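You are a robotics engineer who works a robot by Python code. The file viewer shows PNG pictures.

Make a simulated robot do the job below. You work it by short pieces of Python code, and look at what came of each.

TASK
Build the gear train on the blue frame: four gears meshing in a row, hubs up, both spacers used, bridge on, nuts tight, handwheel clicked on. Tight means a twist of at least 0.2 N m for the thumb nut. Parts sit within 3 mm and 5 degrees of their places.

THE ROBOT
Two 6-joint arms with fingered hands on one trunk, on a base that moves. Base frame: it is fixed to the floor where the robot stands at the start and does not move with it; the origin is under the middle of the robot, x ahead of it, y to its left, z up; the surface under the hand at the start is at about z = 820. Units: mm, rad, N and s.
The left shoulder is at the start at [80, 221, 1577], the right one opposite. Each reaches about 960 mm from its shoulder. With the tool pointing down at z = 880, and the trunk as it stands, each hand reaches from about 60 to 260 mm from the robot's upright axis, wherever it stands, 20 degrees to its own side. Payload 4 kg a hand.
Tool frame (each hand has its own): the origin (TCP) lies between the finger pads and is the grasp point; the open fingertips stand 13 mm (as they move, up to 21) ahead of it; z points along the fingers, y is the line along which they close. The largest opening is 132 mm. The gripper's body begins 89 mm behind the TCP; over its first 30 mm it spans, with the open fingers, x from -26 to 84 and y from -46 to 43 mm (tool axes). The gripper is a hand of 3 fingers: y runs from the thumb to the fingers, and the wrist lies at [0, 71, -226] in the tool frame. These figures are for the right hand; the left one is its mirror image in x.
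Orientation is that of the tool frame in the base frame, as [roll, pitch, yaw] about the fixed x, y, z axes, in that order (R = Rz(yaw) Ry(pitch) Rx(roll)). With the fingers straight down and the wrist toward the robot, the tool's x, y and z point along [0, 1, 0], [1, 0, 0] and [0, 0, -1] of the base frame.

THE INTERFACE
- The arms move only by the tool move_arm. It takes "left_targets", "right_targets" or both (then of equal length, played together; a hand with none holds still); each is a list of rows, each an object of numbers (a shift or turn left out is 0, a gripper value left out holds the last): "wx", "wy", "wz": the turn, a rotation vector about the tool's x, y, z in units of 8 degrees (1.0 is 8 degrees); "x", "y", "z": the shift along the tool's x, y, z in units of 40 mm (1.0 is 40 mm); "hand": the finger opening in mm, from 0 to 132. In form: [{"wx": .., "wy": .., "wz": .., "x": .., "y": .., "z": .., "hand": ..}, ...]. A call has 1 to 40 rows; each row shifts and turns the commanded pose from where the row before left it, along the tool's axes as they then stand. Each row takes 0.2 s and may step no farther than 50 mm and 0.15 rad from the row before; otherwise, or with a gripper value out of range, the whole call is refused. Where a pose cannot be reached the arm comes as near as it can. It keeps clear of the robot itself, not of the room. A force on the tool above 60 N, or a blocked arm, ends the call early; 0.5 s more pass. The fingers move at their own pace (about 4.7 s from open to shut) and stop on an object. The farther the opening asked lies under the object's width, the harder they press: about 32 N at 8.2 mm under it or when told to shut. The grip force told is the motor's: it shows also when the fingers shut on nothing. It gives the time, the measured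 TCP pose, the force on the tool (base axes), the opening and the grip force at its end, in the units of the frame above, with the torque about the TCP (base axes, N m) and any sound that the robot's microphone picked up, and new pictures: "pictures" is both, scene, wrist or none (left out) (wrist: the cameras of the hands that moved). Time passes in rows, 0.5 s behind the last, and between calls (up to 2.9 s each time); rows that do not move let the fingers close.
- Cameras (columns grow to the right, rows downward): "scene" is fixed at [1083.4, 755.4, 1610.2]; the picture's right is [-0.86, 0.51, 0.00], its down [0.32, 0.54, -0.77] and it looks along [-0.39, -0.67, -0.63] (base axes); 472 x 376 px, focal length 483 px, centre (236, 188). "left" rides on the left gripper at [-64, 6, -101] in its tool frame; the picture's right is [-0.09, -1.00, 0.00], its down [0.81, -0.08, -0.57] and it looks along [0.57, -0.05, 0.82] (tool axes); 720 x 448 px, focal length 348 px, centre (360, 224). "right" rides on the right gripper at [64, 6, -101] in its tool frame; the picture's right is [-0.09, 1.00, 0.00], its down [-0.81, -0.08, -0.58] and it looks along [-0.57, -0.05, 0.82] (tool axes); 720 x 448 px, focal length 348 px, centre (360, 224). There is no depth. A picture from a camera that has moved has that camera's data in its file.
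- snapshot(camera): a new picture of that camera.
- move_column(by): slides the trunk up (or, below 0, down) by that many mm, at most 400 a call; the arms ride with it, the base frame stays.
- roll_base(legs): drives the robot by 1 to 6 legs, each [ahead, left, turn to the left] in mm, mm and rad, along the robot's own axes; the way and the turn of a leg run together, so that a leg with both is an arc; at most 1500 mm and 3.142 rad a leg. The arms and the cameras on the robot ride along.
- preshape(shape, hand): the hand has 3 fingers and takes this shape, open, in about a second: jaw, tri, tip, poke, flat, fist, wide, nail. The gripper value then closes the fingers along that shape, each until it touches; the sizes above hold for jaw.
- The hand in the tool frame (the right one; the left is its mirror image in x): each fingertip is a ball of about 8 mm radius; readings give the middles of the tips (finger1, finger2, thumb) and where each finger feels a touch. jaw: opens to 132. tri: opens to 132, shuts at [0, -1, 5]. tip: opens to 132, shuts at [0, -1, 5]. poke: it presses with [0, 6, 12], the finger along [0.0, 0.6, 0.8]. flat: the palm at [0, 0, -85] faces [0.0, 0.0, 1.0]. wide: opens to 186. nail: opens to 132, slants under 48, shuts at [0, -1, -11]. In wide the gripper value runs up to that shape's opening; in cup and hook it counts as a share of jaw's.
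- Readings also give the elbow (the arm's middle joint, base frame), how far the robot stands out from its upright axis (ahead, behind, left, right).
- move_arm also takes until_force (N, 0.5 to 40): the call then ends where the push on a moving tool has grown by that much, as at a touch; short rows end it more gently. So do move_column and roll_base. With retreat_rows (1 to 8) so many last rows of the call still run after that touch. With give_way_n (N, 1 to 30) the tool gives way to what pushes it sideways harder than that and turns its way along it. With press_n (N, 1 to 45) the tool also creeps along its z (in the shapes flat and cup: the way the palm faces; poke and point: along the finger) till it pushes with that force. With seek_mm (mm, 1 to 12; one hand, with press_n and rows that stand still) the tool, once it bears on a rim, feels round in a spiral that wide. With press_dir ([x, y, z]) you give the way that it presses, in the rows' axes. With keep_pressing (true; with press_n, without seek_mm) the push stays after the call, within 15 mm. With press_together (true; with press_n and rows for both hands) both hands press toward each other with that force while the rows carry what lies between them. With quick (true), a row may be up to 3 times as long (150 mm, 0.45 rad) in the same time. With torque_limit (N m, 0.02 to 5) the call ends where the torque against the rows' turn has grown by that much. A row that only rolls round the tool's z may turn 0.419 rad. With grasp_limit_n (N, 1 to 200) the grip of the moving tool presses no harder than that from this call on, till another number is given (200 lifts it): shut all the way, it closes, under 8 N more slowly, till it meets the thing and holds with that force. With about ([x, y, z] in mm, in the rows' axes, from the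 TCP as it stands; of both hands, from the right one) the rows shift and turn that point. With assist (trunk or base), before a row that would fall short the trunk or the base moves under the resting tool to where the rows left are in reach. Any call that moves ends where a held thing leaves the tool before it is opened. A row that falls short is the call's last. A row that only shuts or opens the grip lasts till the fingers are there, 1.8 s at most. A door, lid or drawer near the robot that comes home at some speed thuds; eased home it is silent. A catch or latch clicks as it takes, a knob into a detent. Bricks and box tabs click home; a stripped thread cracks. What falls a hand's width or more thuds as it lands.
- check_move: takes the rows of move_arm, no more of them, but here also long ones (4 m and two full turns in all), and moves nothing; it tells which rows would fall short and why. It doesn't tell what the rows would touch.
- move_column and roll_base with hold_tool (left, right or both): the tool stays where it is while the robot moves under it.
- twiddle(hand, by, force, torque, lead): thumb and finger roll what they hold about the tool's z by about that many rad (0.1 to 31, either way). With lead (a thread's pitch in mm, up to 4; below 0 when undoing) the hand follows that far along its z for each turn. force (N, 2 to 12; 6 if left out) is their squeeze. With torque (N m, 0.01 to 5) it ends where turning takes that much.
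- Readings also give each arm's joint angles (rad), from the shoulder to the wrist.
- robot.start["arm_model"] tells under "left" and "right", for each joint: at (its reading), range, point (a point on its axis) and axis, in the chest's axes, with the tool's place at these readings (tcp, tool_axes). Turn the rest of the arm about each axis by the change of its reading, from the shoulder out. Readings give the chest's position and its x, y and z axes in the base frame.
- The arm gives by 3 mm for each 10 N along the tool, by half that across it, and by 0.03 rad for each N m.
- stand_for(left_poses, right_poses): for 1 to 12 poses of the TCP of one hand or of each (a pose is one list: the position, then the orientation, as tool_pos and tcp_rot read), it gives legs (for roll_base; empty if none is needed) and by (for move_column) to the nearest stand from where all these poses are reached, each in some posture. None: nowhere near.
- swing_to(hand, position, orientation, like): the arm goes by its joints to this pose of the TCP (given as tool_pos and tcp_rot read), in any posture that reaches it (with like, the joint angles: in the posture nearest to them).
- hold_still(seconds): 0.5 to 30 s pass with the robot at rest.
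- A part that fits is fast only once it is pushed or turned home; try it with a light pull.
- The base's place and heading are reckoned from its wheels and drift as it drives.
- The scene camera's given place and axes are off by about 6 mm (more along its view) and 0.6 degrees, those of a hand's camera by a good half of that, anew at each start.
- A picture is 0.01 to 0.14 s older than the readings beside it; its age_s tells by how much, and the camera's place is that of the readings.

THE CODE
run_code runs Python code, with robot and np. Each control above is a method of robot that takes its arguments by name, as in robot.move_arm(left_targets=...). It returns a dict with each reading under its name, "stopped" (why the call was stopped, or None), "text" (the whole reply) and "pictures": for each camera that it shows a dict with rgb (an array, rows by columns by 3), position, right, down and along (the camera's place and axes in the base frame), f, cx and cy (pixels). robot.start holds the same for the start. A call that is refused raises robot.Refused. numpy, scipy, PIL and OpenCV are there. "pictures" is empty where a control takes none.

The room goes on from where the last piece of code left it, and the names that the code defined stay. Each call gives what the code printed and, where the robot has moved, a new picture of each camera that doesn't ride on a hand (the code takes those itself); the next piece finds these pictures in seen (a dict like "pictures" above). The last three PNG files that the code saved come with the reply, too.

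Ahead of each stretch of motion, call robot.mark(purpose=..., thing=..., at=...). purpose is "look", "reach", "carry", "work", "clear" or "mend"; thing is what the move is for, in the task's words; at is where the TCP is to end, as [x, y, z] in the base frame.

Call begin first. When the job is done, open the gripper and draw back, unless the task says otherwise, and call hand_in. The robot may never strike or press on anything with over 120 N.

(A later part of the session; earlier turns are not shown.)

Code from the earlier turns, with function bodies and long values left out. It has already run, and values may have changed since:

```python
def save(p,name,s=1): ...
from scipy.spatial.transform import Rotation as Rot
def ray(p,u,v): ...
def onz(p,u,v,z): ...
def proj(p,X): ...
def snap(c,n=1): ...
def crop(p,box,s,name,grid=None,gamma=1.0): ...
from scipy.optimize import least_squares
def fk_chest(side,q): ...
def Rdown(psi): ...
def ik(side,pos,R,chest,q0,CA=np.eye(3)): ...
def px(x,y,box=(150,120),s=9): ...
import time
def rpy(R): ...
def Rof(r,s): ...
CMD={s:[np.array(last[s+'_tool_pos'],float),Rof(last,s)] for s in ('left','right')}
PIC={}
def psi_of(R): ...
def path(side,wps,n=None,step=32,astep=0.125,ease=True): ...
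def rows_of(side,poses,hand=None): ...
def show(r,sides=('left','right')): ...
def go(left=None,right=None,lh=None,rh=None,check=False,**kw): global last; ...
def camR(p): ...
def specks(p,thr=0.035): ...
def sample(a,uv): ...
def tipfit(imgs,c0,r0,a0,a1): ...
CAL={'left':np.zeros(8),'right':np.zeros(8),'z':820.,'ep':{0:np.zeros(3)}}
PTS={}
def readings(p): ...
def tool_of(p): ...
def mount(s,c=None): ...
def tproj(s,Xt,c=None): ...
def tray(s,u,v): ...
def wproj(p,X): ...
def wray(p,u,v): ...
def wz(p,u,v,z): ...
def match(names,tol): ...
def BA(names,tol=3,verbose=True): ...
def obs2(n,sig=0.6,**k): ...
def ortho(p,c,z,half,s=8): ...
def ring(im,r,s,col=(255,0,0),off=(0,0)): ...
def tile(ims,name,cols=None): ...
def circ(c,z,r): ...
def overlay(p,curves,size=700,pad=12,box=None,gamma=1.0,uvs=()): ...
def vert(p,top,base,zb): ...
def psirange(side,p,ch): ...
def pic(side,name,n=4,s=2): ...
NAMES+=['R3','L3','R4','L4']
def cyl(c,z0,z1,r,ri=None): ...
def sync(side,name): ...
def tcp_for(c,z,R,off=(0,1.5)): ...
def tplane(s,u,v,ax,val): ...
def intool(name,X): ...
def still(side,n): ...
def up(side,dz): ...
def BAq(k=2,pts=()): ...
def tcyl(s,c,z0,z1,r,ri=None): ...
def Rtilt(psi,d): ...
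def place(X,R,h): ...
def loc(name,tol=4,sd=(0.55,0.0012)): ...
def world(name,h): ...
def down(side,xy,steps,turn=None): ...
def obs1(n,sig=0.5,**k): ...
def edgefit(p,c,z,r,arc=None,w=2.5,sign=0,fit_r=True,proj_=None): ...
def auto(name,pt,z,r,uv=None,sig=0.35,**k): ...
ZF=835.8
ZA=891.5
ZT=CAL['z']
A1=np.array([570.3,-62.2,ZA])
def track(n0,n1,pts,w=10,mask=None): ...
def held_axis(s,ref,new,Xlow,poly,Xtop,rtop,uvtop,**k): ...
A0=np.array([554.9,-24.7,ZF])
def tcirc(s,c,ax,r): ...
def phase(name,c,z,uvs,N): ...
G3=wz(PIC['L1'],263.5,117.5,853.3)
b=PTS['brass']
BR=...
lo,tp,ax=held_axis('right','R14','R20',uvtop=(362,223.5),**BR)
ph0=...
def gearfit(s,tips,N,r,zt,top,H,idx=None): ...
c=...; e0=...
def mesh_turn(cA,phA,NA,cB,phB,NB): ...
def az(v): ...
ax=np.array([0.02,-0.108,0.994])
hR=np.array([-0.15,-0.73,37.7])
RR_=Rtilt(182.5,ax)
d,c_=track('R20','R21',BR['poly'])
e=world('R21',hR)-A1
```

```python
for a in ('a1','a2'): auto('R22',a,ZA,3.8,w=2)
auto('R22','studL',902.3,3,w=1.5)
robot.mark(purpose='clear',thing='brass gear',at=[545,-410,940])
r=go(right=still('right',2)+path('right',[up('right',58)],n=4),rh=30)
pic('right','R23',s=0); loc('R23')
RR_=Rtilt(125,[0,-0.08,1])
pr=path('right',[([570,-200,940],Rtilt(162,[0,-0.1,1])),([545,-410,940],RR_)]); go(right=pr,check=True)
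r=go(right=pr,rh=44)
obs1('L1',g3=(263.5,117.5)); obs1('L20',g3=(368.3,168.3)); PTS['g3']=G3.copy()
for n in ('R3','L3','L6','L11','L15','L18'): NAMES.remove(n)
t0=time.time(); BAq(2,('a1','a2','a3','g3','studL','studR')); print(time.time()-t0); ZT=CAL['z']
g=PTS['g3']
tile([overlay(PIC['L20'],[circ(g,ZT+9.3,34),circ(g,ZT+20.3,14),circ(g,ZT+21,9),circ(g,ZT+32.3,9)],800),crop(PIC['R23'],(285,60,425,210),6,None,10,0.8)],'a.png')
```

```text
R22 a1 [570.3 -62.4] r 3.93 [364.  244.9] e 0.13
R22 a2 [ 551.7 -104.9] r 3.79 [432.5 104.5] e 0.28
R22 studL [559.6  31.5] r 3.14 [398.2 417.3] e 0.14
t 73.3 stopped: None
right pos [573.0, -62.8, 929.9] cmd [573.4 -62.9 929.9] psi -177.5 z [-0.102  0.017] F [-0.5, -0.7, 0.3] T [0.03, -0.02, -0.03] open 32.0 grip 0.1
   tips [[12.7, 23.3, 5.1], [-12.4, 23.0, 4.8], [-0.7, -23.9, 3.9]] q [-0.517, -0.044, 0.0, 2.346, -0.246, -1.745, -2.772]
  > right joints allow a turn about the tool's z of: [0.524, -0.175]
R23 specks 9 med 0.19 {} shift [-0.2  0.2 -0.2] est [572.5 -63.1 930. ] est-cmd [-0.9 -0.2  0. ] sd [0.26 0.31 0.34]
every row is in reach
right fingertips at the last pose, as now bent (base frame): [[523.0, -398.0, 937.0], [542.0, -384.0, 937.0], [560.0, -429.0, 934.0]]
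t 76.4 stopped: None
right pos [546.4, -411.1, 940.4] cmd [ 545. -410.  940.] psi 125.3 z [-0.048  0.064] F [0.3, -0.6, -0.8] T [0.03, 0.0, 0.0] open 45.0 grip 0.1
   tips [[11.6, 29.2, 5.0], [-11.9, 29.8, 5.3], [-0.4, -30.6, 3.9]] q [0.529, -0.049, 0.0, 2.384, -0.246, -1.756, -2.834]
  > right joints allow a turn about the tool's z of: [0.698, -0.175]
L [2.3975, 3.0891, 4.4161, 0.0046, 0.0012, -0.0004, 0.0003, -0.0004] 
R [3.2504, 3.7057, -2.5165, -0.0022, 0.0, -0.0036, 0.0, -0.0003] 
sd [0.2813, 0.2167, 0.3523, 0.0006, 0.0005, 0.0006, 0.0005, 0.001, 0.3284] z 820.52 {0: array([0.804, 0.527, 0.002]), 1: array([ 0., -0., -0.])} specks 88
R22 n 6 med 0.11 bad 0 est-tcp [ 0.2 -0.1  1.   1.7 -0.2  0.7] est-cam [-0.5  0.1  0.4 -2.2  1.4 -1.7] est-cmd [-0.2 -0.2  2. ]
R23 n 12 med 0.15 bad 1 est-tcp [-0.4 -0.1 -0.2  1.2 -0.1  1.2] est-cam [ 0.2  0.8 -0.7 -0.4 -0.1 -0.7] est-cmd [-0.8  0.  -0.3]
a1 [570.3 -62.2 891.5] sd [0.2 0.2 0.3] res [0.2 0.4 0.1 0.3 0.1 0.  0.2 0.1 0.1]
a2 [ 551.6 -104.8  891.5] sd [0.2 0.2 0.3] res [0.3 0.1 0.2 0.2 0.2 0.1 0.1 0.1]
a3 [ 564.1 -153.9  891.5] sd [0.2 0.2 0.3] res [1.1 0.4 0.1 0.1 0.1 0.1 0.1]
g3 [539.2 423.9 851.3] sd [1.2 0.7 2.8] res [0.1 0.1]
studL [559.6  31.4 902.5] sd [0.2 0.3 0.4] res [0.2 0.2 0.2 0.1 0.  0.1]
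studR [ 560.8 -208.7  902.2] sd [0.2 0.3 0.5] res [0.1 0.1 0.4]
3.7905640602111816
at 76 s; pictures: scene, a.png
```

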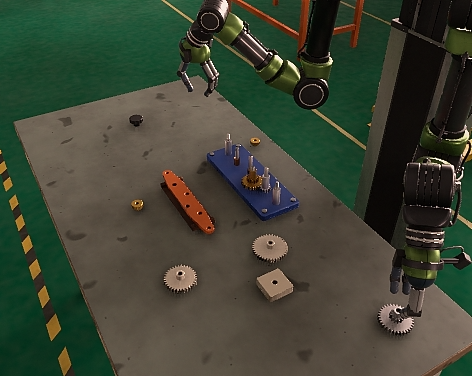

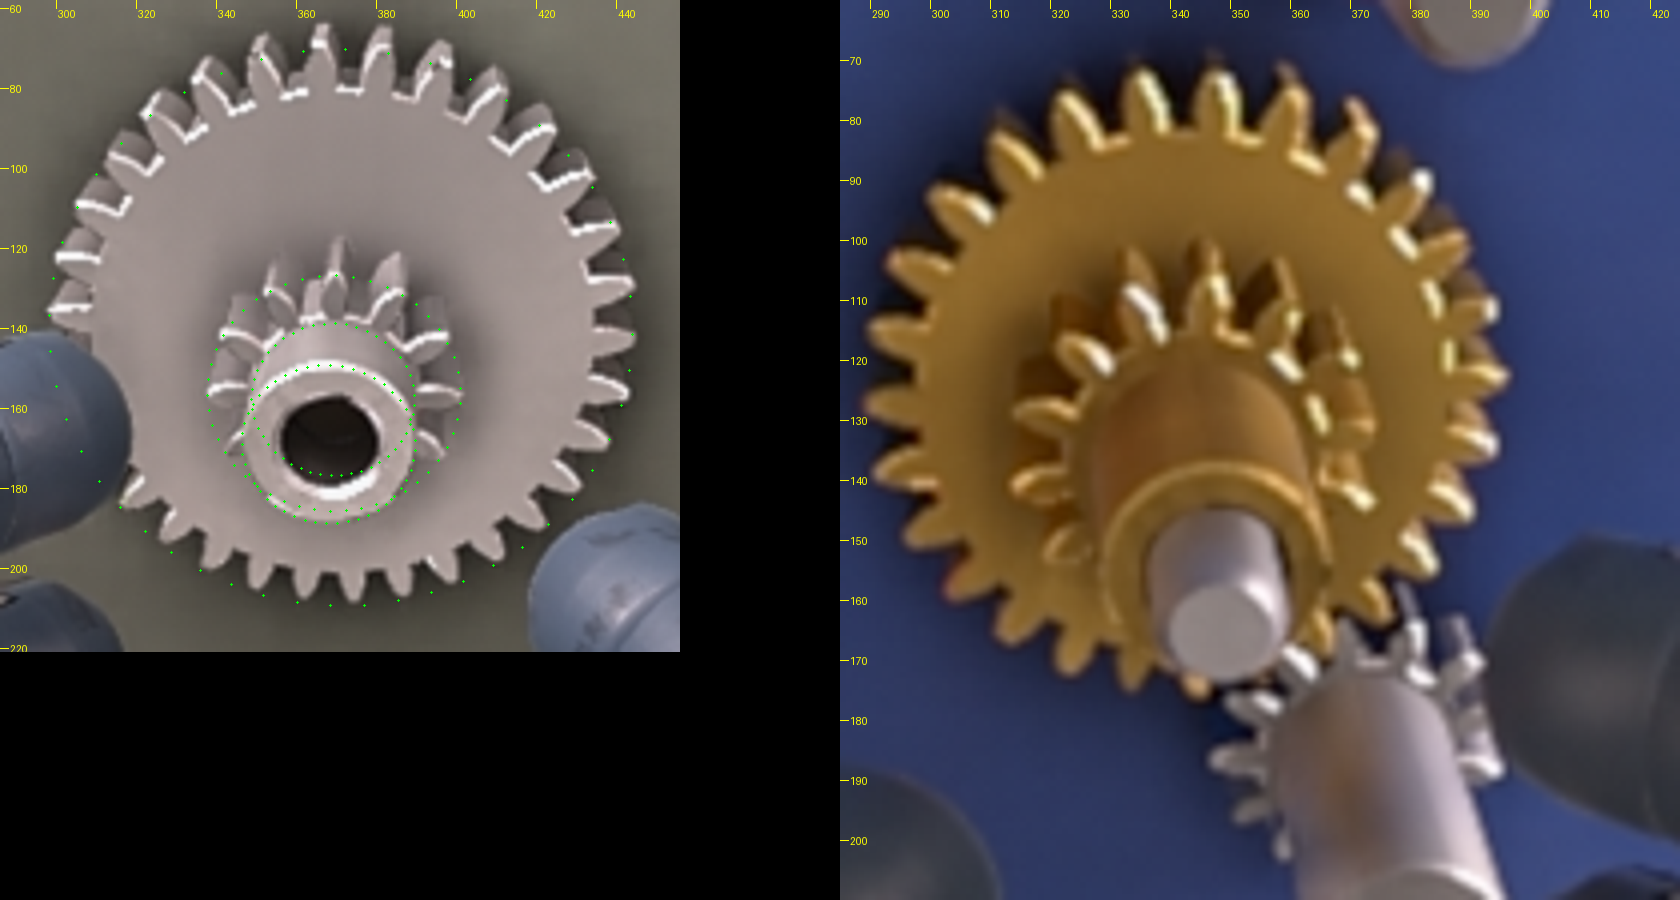

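```python
ph1=phase('R23',A1,ZF+21,[(313.5,141),(313.8,128.7),(321,116.5),(333,107.5),(347,105.5),(360.5,110.3),(370.5,119.3),(374,132),(373,144.5)],14); print(ph1)
A2=np.array([551.6,-104.8,ZA]);A3=np.array([564.1,-153.9,ZA])
G3=np.array([538.5,424.2]); RL_=Rtilt(-125,[0,-0.09,1]); gl=place([*G3,850.5],RL_,[0,2.6,4.4])
sync('left','L20'); robot.mark(purpose='reach',thing='grey gear',at=gl.tolist())
r=go(left=path('left',[(gl,RL_)],n=4),lh=26)
pic('left','L24',s=0); loc('L24')
r=go(left=still('left',2),lh=0,grasp_limit_n=18)
pic('left','L25',s=0); loc('L25')
tile([crop(PIC['L24'],(260,70,470,270),4,None,20),crop(PIC['L25'],(260,70,470,270),4,None,20)],'a.png')
```

```text
r [16.2 16.  15.5 15.7 15.8 15.7 16.2 16.  16.5] ang [   5.4  -18.5  -45.7  -73.9  -99.8 -126.5 -152.  -177.6  157.7] fit 0.91
3.8162040207454306
t 77.8 stopped: None
left pos [540.6, 425.6, 853.3] cmd [540.2 426.6 854.6] psi -124.9 z [-0.053 -0.071] F [-0.3, 0.0, -0.4] T [0.0, -0.03, -0.03] open 25.6 grip 0.1
   tips [[-11.9, 20.7, 4.9], [12.1, 21.1, 5.0], [0.1, -21.4, 3.5]] q [0.576, -0.164, 0.0, 2.215, -0.22, -1.48, -2.801]
  > left joints allow a turn about the tool's z of: [0.175, -1.047]
L24 specks 10 med 0.15 {} shift [-0.5 -0.2  0.9] est [539.8 425.5 854.3] est-cmd [-0.4 -1.2 -0.4] sd [0.19 0.15 0.18]
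t 79.3 stopped: None
left pos [540.8, 424.6, 855.1] cmd [540.2 426.6 854.6] psi -124.9 z [-0.053 -0.073] F [-0.3, 1.5, 1.4] T [-0.1, 0.02, -0.01] open 10.9 grip 12.7
   tips [[-12.1, 12.1, 5.2], [11.7, 12.9, 4.9], [0.3, -13.4, 2.3]] q [0.578, -0.162, 0.0, 2.215, -0.216, -1.484, -2.803]
  > left_mean force: [-0.16, 0.15, 0.56]
  > left_touch: [[-7.1, 8.1, 4.7], [6.8, 12.2, 12.8], [0.4, -6.8, 5.3]]
  > right_mean force: [-0.03, -0.06, -0.06]
  > left joints allow a turn about the tool's z of: [0.175, -1.047]
L25 specks 7 med 0.06 {} shift [ 0.1  0.4 -0.1] est [539.7 425.7 855.2] est-cmd [-0.5 -0.9  0.5] sd [0.19 0.15 0.17]
at 79 s; pictures: scene, a.png
```

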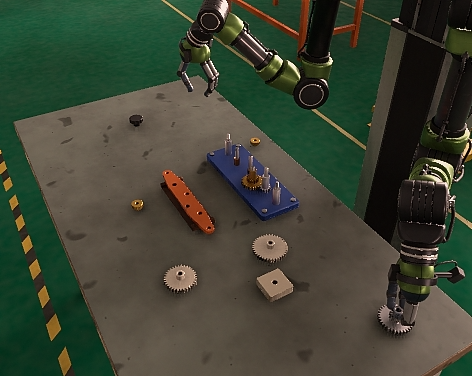

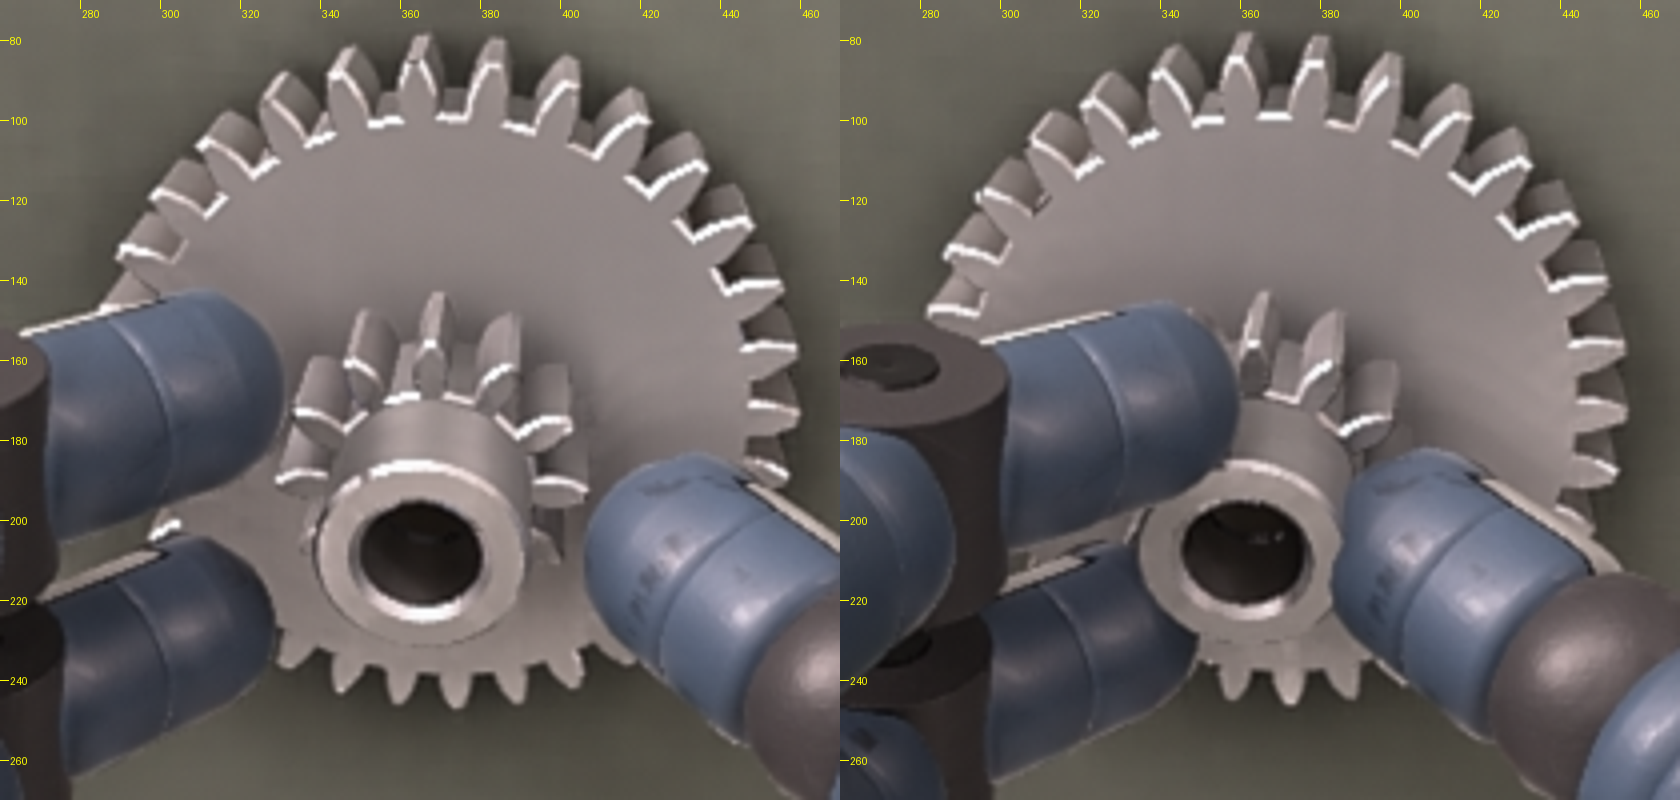

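```python
robot.mark(purpose='carry',thing='grey gear',at=[554.5,-105,881])
r=go(left=down('left',[0,0],[-1,-3,-5,-7]))
pic('left','L26',s=0); loc('L26')
crop(PIC['L26'],(260,65,470,265),6,'a.png',10);
```

```text
t 80.7 stopped: None
left pos [541.6, 425.4, 871.1] cmd [540.2 426.6 870.6] psi -124.9 z [-0.053 -0.073] F [-1.3, 1.1, -2.5] T [0.02, 0.02, 0.03] open 10.3 grip 18.4
   tips [[-12.1, 12.1, 5.2], [12.0, 10.6, 4.6], [0.7, -12.5, 2.8]] q [0.579, -0.143, 0.0, 2.248, -0.215, -1.532, -2.815]
  > left_touch: [[-7.2, 8.5, 5.1], [6.2, 8.3, 3.5], [-1.5, -6.4, 3.7]]
  > left joints allow a turn about the tool's z of: [0.175, -0.873]
L26 specks 9 med 0.22 {} shift [-1.4 -0.2  0.6] est [540.  426.3 870.9] est-cmd [-0.2 -0.3  0.2] sd [0.2  0.16 0.19]
at 81 s; pictures: scene, a.png
```

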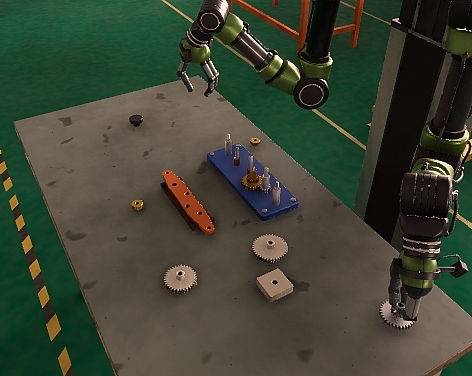

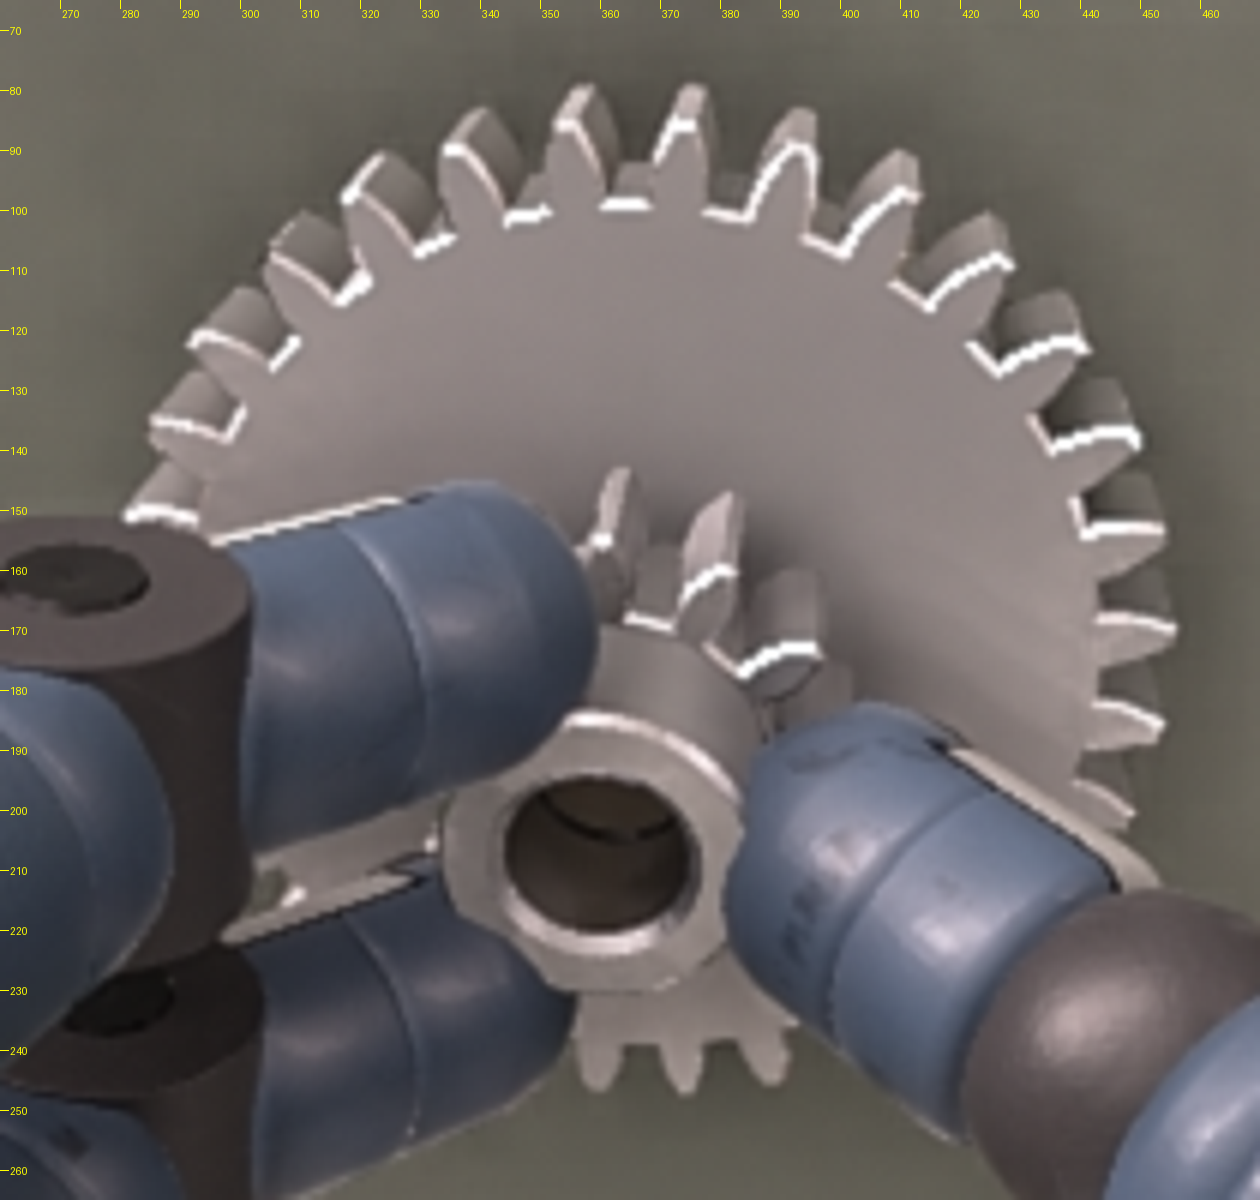

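```python
tipsG=[(280.5,151.5),(285,136.5),(292,121.5),(304.5,108),(317.3,97),(335,89),(354.5,84.8),(374.5,84.8),(393.8,88.8),(412,96.5),(428,108),(440.8,122),(449.8,137.5),(454.2,153.5),(456,170),(454,185.7),(449,200.5),(389,245.5),(374,247.3),(359.5,246.5)]
c,ax,e0=gearfit('left',tipsG,32,34,25.5,(359.8,207.2),23.3,list(range(17))+[21,22,23])
hL=c+ax*9.3; d=mesh_turn(A1,ph1,14,A2,az(Rtilt(-182,ax)@e0),32); psiG=-182+d; print(hL,d)
RL_=Rtilt(psiG,ax); tl=place(A2+[-1,0,6],RL_,hL)
pl=path('left',[([545,390,915],Rtilt(-130,ax)),([560,90,960],Rtilt(-163,ax)),([557,-60,960],Rtilt(psiG+3,ax)),(tl+[0,3,14],RL_),(tl,RL_)],step=30)
print(np.array([p_+R_@hL for p_,R_ in pl]).round(0)[8:].tolist()); go(left=pl,check=True)
```

```text
centre [ 0.23  0.88 25.4 ] axis [ 0.017 -0.099  0.995] r 34.16 rms 0.55
[ 0.385 -0.043 34.654] -1.3203097950255471
[[554.0, 213.0, 919.0], [555.0, 183.0, 921.0], [556.0, 153.0, 924.0], [556.0, 123.0, 925.0], [557.0, 94.0, 925.0], [557.0, 66.0, 926.0], [556.0, 37.0, 926.0], [556.0, 9.0, 926.0], [555.0, -20.0, 926.0], [554.0, -48.0, 926.0], [552.0, -77.0, 923.0], [551.0, -102.0, 911.0], [551.0, -105.0, 897.0]]
every row is in reach
left fingertips at the last pose, as now bent (base frame): [[544.0, -93.0, 929.0], [543.0, -117.0, 929.0], [567.0, -106.0, 928.0]]
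at 81 s; pictures: scene
```

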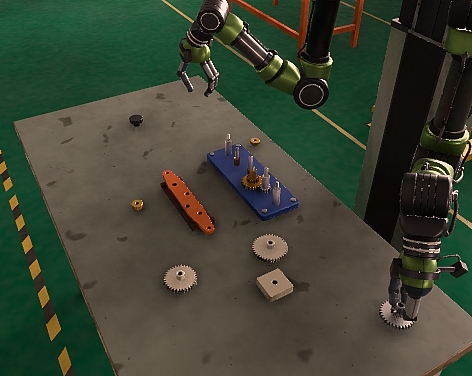

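```python
r=go(left=pl)
pic('left','L27'); loc('L27'); auto('L27','a1',ZA,3.8,w=1.5); auto('L27','a3',ZA,3.8,w=1.5); loc('L27')
GP=[(284,150),(292,121),(317,97),(354,85),(394,89),(428,108),(450,138),(456,170),(440,170),(432,135),(410,112),(365,103),(322,116),(300,146)]
print(track('L26','L27',GP,4)); e=world('L27',hL)-A2; print(e)
```

```text
t 86.4 stopped: None
left pos [554.3, -106.5, 931.5] cmd [ 554.  -105.2  932. ] psi 176.9 z [-0.103  0.022] F [-0.2, 0.0, -3.1] T [-0.01, -0.02, 0.02] open 10.3 grip 17.9
   tips [[-12.1, 12.1, 5.2], [12.0, 10.6, 4.6], [0.7, -12.5, 2.8]] q [-0.93, 0.218, 0.0, 2.028, -0.468, -1.819, -2.491]
  > left_touch: [[-8.2, 7.6, 5.4], [7.0, 8.2, 4.5], [-0.4, -6.3, 3.9]]
  > left joints allow a turn about the tool's z of: [0.524, -0.349]
L27 specks 9 med 0.21 {} shift [ 0.5 -0.  -0.1] est [ 554.7 -106.1  931.9] est-cmd [ 0.8 -0.9 -0.1] sd [0.24 0.23 0.29]
L27 a1 [570.2 -62.3] r 3.86 [428.9  51.2] e 0.22
L27 a3 [ 564. -154.] r 3.87 [389.2 253.2] e 0.11
L27 specks 9 med 0.19 {'a1': np.float64(0.1), 'a3': np.float64(0.0)} shift [ 0.6  0.1 -0.1] est [ 554.8 -106.   931.9] est-cmd [ 0.8 -0.8 -0.1] sd [0.1  0.11 0.24]
(array([0.5  , 0.125]), np.float64(0.7967149271756399))
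[-0.348 -0.787  5.958]
at 86 s; pictures: scene, L27.png
```

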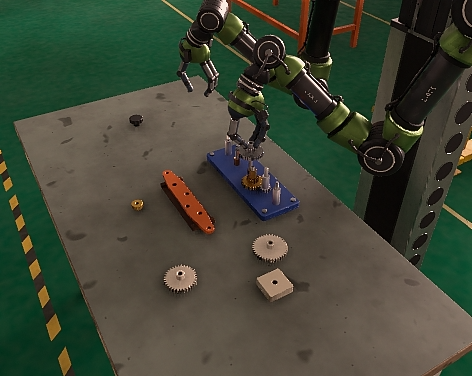

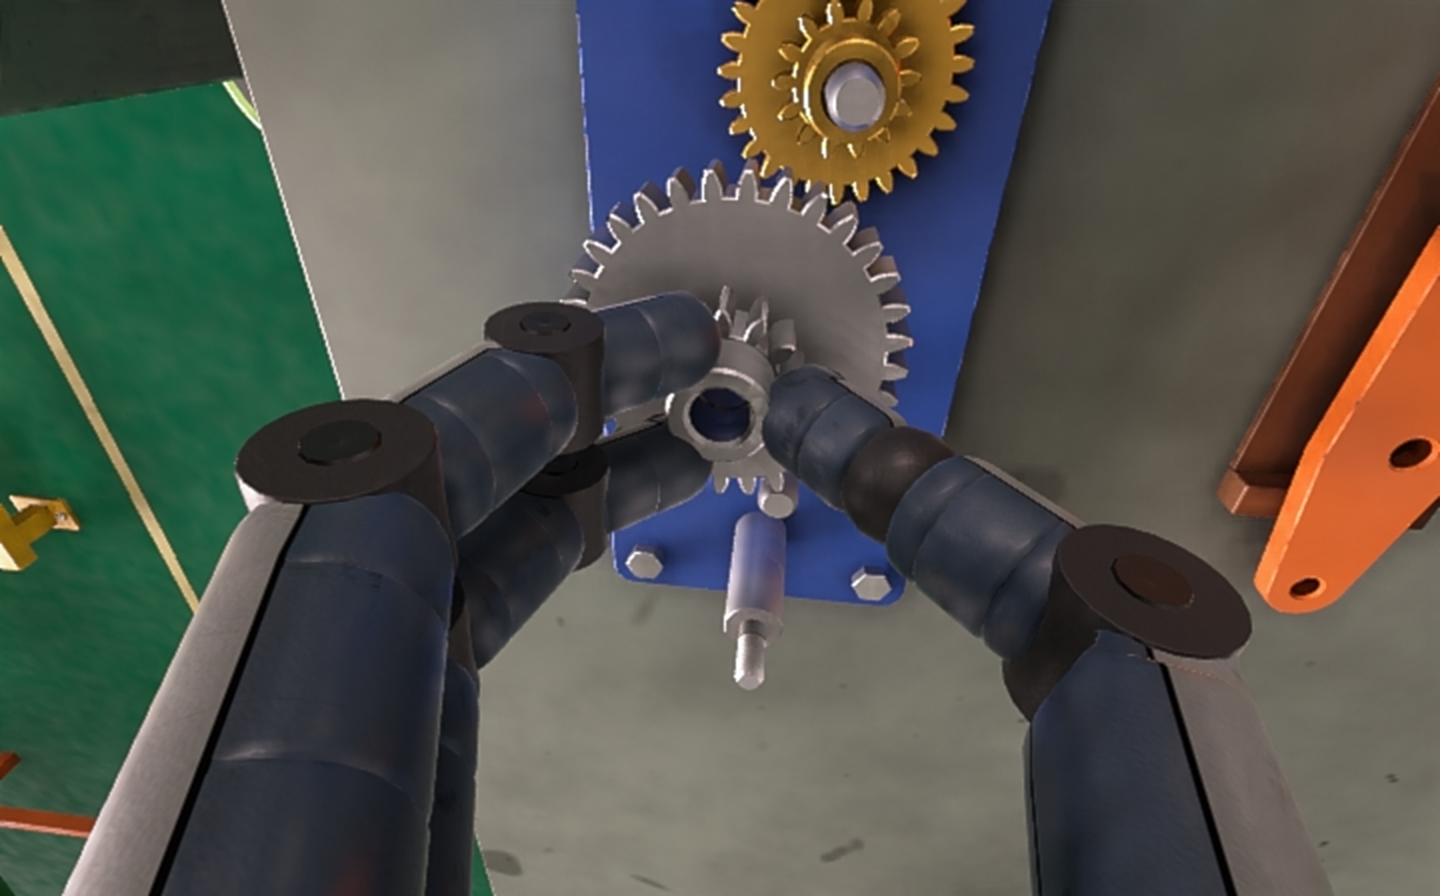

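```python
print(phase('L27',A1,ZF+21,np.array([(778,50),(775,83),(783,115),(801,142),(826,157),(862,156),(919,43),(921,77),(898,11),(799,18)])/2,14))
sync('left','L27'); r=go(left=down('left',[0.2,0.7],[3]+[2]*5+[4]*6+[2]*7+[1]),until_force=6)
pic('left','L28',s=1); loc('L28'); print(world('L28',hL))
```

```text
r [16.5 15.9 15.4 15.6 16.  16.  15.9 15.6 15.8 16.3] ang [ 161.7 -175.9 -151.1 -124.7 -100.2  -70.5   29.5    5.7   57.5  136.4] fit 0.91
5.122423689453816
t 90.7 stopped: None
left pos [553.7, -105.0, 882.2] cmd [ 555.  -105.3  879.9] psi 176.9 z [-0.101  0.022] F [-2.1, -2.1, 1.2] T [-0.06, -0.02, 0.05] open 10.5 grip 17.6
   tips [[-11.1, 11.4, 4.6], [12.0, 10.6, 4.6], [0.7, -12.5, 2.8]] q [-0.927, 0.152, 0.0, 1.951, -0.454, -1.686, -2.428]
  > left_touch: [[-8.0, 8.1, 4.6], [7.0, 8.0, 4.8], [-0.2, -6.9, 5.6]]
  > left joints allow a turn about the tool's z of: [0.524, -0.524]
L28 specks 3 med 0.10 {} shift [0.3 0.1 0.1] est [ 554.6 -105.1  881.3] est-cmd [-0.4  0.1  1.4] sd [0.28 0.28 0.27]
[ 551.137 -104.759  846.838]
at 91 s; pictures: scene, L28.png
```

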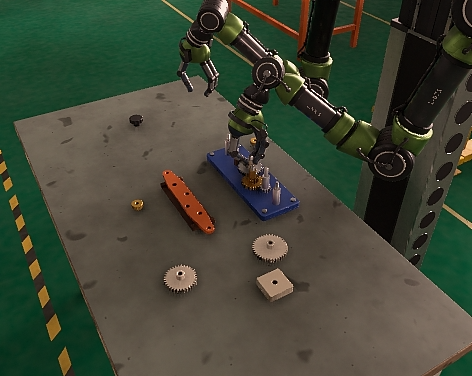

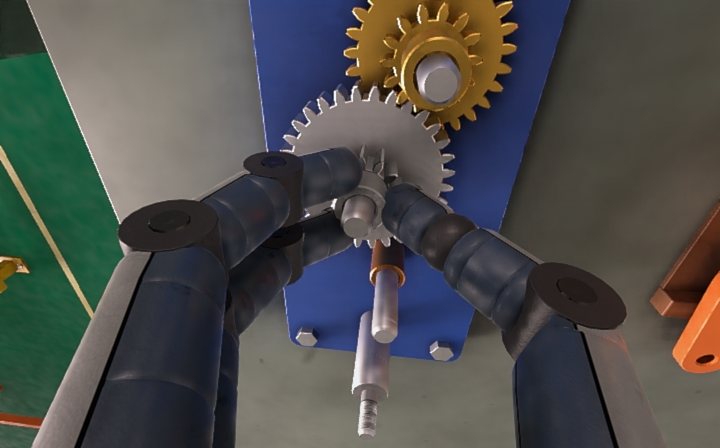

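```python
robot.mark(purpose='clear',thing='grey gear',at=(CMD['left'][0]+[0,0,45]).tolist())
r=go(left=still('left',2)+path('left',[up('left',45)],n=3),lh=30)
pic('left','L29',s=0); loc('L29'); auto('L29','a1',ZA,3.8,w=1.5); auto('L29','a2',ZA,3.8,w=1.5); auto('L29','a3',ZA,3.8,w=1.5); loc('L29')
G2=PTS['g2'][:2].copy(); RL_=Rtilt(-165,[0,-0.09,1]); tl=place([*G2,866],RL_,[0,3.0,4.4])
robot.mark(purpose='reach',thing='large white gear',at=(tl-[0,0,26]).tolist())
r=go(left=path('left',[([600,-45,935],Rtilt(-178,[0,-0.09,1])),(tl+[0,-35,45],RL_),(tl,RL_)]))
pic('left','L30',s=0); loc('L30')
tile([crop(PIC['L29'],(300,40,450,220),5,None,10),overlay(PIC['L30'],[circ(G2,ZT+9.3,40),circ(G2,ZT+10,9),circ(G2,ZT+22,9)],900)],'a.png')
```

```text
t 94.0 stopped: None
left pos [554.6, -104.2, 925.8] cmd [ 555.  -105.3  924.9] psi 176.9 z [-0.101  0.022] F [0.5, 0.2, -0.5] T [-0.01, 0.0, -0.02] open 31.8 grip 0.1
   tips [[-12.3, 22.5, 4.5], [12.6, 22.6, 4.7], [0.4, -24.1, 4.2]] q [-0.927, 0.206, 0.0, 2.025, -0.466, -1.801, -2.485]
  > left joints allow a turn about the tool's z of: [0.524, -0.349]
L29 specks 6 med 0.14 {} shift [ 0.4 -0.1 -0.3] est [ 554.8 -103.5  925.5] est-cmd [-0.2  1.8  0.5] sd [0.29 0.29 0.31]
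L29 a1 [570. -62.] r 3.84 [428.4  61.2] e 0.14
L29 a2 [ 551.4 -104.6] r 3.74 [367.9 171. ] e 0.10
L29 a3 [ 563.9 -153.8] r 3.89 [388.2 265.2] e 0.12
L29 specks 6 med 0.15 {'a1': np.float64(0.2), 'a2': np.float64(0.2), 'a3': np.float64(0.1)} shift [ 0.6 -0.2 -0.2] est [ 554.9 -103.6  925.5] est-cmd [-0.1  1.7  0.6] sd [0.09 0.1  0.24]
t 96.7 stopped: None
left pos [651.4, 145.1, 870.2] cmd [651.7 144.9 870.1] psi -165.3 z [-0.085 -0.022] F [0.4, 0.7, -0.3] T [-0.04, -0.03, -0.02] open 31.8 grip 0.0
   tips [[-12.3, 22.5, 4.5], [12.6, 22.6, 4.7], [0.4, -24.1, 4.2]] q [-0.255, -0.003, 0.0, 2.103, -0.284, -1.552, -2.704]
  > left joints allow a turn about the tool's z of: [0.175, -0.873]
L30 specks 6 med 0.14 {} shift [0.3 0.4 0.5] est [651.4 146.2 870.5] est-cmd [-0.2  1.3  0.4] sd [0.1  0.08 0.15]
at 97 s; pictures: scene, a.png
```

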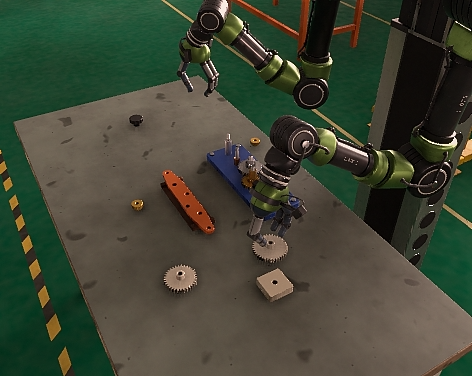

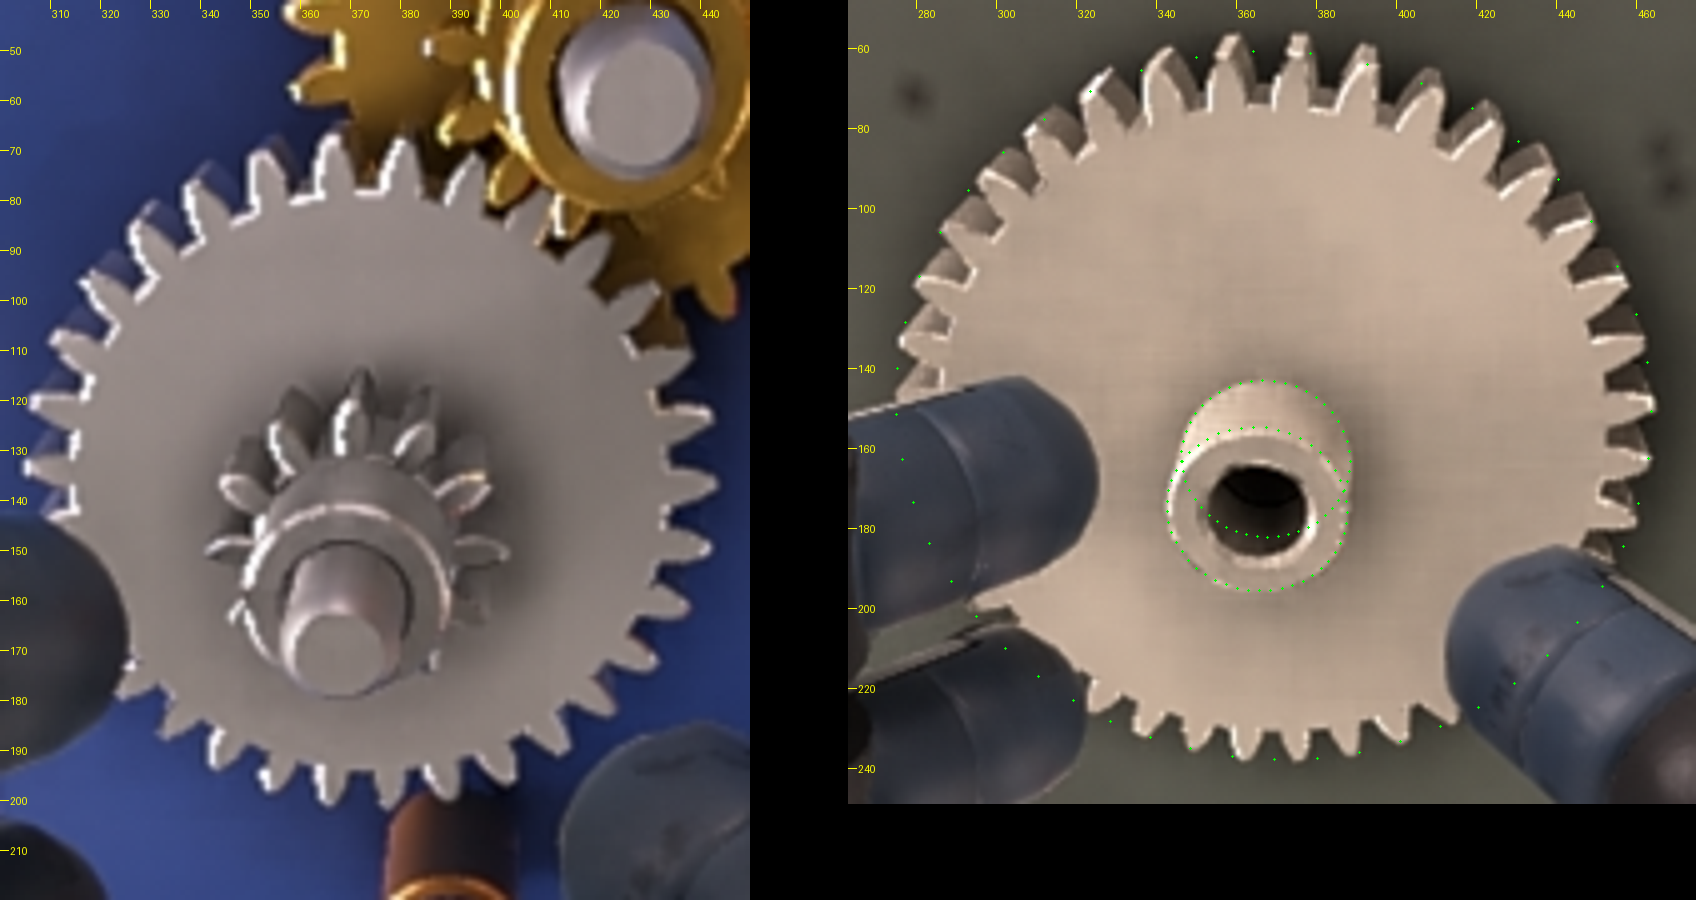

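```python
ph2=phase('L29',A2,ZF+32.3,[(341,150),(343.7,135.5),(354.5,124),(370.5,119.3),(386,125),(397.8,136.3),(401.8,150.8)],12); print(ph2)
gl=place([*G2,840.2],RL_,[0,3.0,4.4]); sync('left','L30')
r=go(left=path('left',[(gl,RL_)],n=3),lh=26)
r=go(left=still('left',2),lh=0,grasp_limit_n=14)
pic('left','L31',s=0); loc('L31')
robot.mark(purpose='carry',thing='large white gear',at=[567,-154,882])
r=go(left=down('left',[0,0],[-2,-5,-9,-10]))
pic('left','L32',s=0); loc('L32'); print(intool('L31',[*G2,ZT]))
crop(PIC['L32'],(240,60,490,290),5,'a.png',10);
```

```text
r [14.7 14.8 14.6 14.5 13.5 13.6 13.9] ang [-175.9  155.7  126.2   95.9   65.6   33.5    3.2] fit 0.97
4.893544590400647
t 97.9 stopped: None
left pos [652.7, 146.2, 845.5] cmd [651.7 144.9 844.3] psi -164.7 z [-0.084 -0.022] F [-1.3, -0.7, 4.5] T [0.05, -0.06, -0.02] open 24.2 grip 0.1
   tips [[-11.6, 19.5, 5.4], [12.4, 21.3, 4.9], [-0.3, -19.1, 2.9]] q [-0.258, -0.026, 0.0, 2.047, -0.293, -1.48, -2.672]
  > left_touch: [-, -, [1.2, -20.8, 14.0]]
  > left joints allow a turn about the tool's z of: [0.175, -1.047]
t 99.8 stopped: None
left pos [652.0, 144.4, 842.1] cmd [651.7 144.9 844.3] psi -164.7 z [-0.086 -0.022] F [0.7, 0.3, 1.9] T [-0.03, -0.01, 0.01] open 12.0 grip 14.1
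   tips [[-11.9, 13.8, 4.2], [12.6, 15.0, 4.6], [0.0, -9.9, 2.4]] q [-0.258, -0.026, 0.0, 2.046, -0.293, -1.48, -2.67]
  > left_mean force: [0.79, 0.53, 4.75]
  > left_touch: [[-6.8, 10.2, 4.5], [7.6, 12.1, 4.1], [0.6, -4.1, 4.1]]
  > right_mean force: [0.04, -0.02, 0.18]
  > left joints allow a turn about the tool's z of: [0.175, -1.047]
L31 specks 5 med 0.18 {} shift [ 0.8 -0.2  1.3] est [652.3 145.2 844.2] est-cmd [ 0.6  0.2 -0.1] sd [0.08 0.07 0.12]
t 101.1 stopped: None
left pos [653.7, 143.3, 870.1] cmd [651.7 144.9 870.3] psi -164.7 z [-0.085 -0.024] F [1.1, 0.6, -1.4] T [-0.01, -0.01, 0.01] open 10.3 grip 14.3
   tips [[-11.9, 13.8, 4.2], [12.6, 15.0, 4.6], [-0.5, -10.0, 3.0]] q [-0.258, 0.0, 0.0, 2.098, -0.291, -1.553, -2.693]
  > left_touch: [[-7.4, 10.4, 4.7], [6.7, 10.1, 5.2], [0.3, -3.7, 3.6]]
  > left joints allow a turn about the tool's z of: [0.175, -0.873]
L32 specks 6 med 0.18 {} shift [-0.2  0.7  0.3] est [652.9 145.1 870.2] est-cmd [ 1.3  0.2 -0.1] sd [0.1  0.09 0.17]
[ 0.082  1.937 23.937]
at 101 s; pictures: scene, a.png
```

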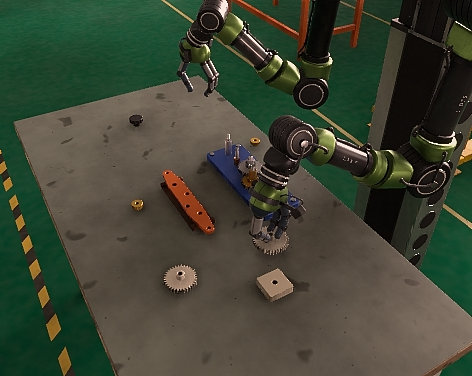

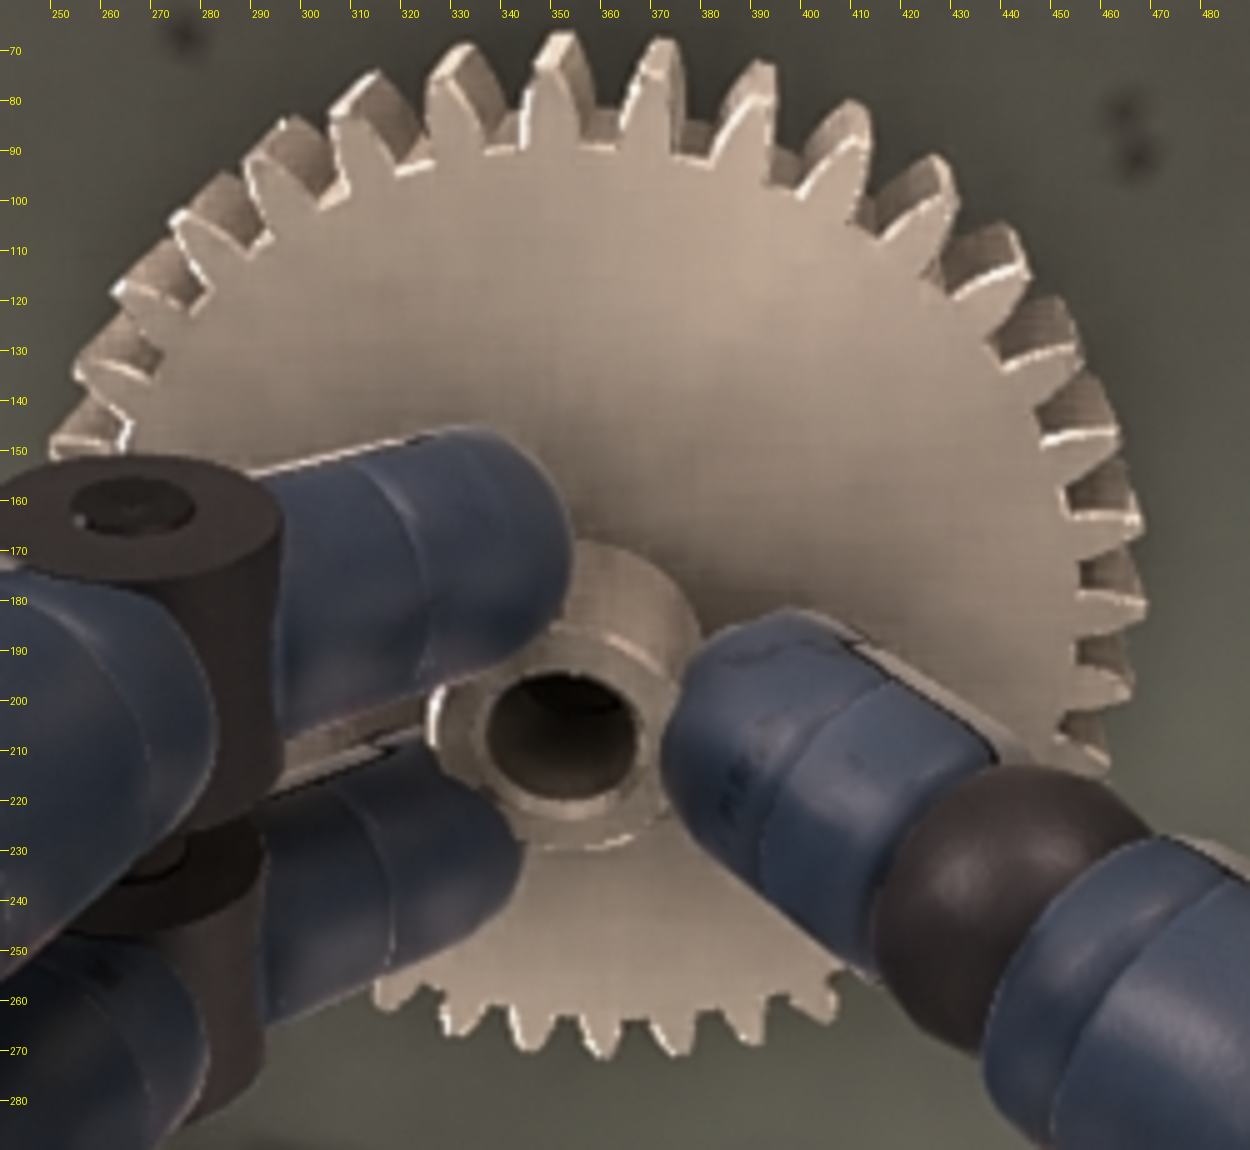

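```python
tipsW=[(250,150),(254.5,134),(262.3,118),(274,103.3),(289.5,90.8),(307.5,81.3),(327.5,75.5),(349,72.5),(370.8,73.7),(392.5,78.7),(412.5,87),(430.7,98.7),(445,113.5),(456,130),(463.5,147),(468.5,164),(469,181),(466,198),(461.5,213.5),(405.5,264.3),(391,269),(375.5,271),(360.5,271.7),(345.5,270),(330,267),(316,261)]
c,ax,e0=gearfit('left',tipsW,38,40,14.6,(352.3,207),12.5,list(range(19))+list(range(23,30)))
hL=c+ax*9.3; d=mesh_turn(A2,ph2,12,A3,az(Rtilt(-178,ax)@e0),38); psiW=-178+d; print(hL,d)
RL_=Rtilt(psiW,ax); tl=place(A3+[-0.7,0.5,6],RL_,hL); sync('left','L32')
pl=path('left',[([645,90,915],Rtilt(-167,ax)),([605,-90,945],Rtilt(psiW+2,ax)),(tl+[4,5,14],RL_),(tl,RL_)],step=30)
print(np.array([p_+R_@hL for p_,R_ in pl]).round(0).tolist())
ck=robot.check_move(left_targets=rows_of('left',pl))['text']; print(ck)
if ck.startswith('every row'):
    r=go(left=pl)
    pic('left','L33'); loc('L33'); auto('L33','a2',ZA,3.8,w=1.5); auto('L33','studR',902.3,3,w=1.2); loc('L33')
    WP=[(250,148),(274,103),(307,81),(349,72),(392,78),(431,99),(456,130),(469,181),(450,181),(438,130),(410,102),(355,93),(300,106),(268,146)]
    print(track('L32','L33',WP,4)); e=world('L33',hL)-A3; print(e)
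```

```text
centre [ 0.35  4.68 14.8 ] axis [-0.002 -0.084  0.996] r 39.89 rms 0.64
[ 0.328  3.898 24.068] 2.4672579368029166
[[646.0, 133.0, 857.0], [643.0, 112.0, 878.0], [639.0, 89.0, 891.0], [635.0, 64.0, 899.0], [631.0, 37.0, 906.0], [625.0, 9.0, 911.0], [619.0, -19.0, 916.0], [612.0, -48.0, 919.0], [604.0, -75.0, 921.0], [595.0, -101.0, 921.0], [580.0, -129.0, 918.0], [567.0, -149.0, 911.0], [563.0, -153.0, 898.0]]
every row is in reach
left fingertips at the last pose, as now bent (base frame): [[553.0, -142.0, 918.0], [554.0, -166.0, 918.0], [578.0, -153.0, 918.0]]
t 104.1 stopped: None
left pos [567.8, -151.6, 920.6] cmd [ 569.3 -152.6  921.2] psi -175.5 z [-0.083 -0.008] F [-0.2, -0.3, -1.0] T [-0.04, 0.06, -0.01] open 10.8 grip 14.4
   tips [[-11.9, 13.8, 4.2], [12.6, 15.0, 4.6], [-0.5, -10.0, 3.0]] q [-0.979, 0.307, 0.0, 1.864, -0.541, -1.796, -2.309]
  > left_touch: [[-7.1, 10.1, 5.1], [7.6, 11.4, 5.0], [1.8, -4.0, 3.7]]
  > left joints allow a turn about the tool's z of: [0.698, -0.349]
L33 specks 11 med 0.13 {} shift [ 0.4 -0.5  0.7] est [ 568.1 -152.   922.2] est-cmd [-1.1  0.6  1.1] sd [0.17 0.15 0.18]
L33 a2 [ 551.6 -105. ] r 3.78 [352.4  31.8] e 0.11
L33 studR [ 560.7 -208.9] r 3.01 [334. 286.] e 0.19
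L33 specks 11 med 0.21 {'a2': np.float64(0.3), 'studR': np.float64(0.4)} shift [ 0.4 -0.3  0.6] est [ 568.1 -151.9  922.2] est-cmd [-1.1  0.7  1. ] sd [0.09 0.09 0.16]
(array([0.375, 0.5  ]), np.float64(0.7744535142758484))
[-1.806  1.199  7.04 ]
at 104 s; pictures: scene, L33.png
```

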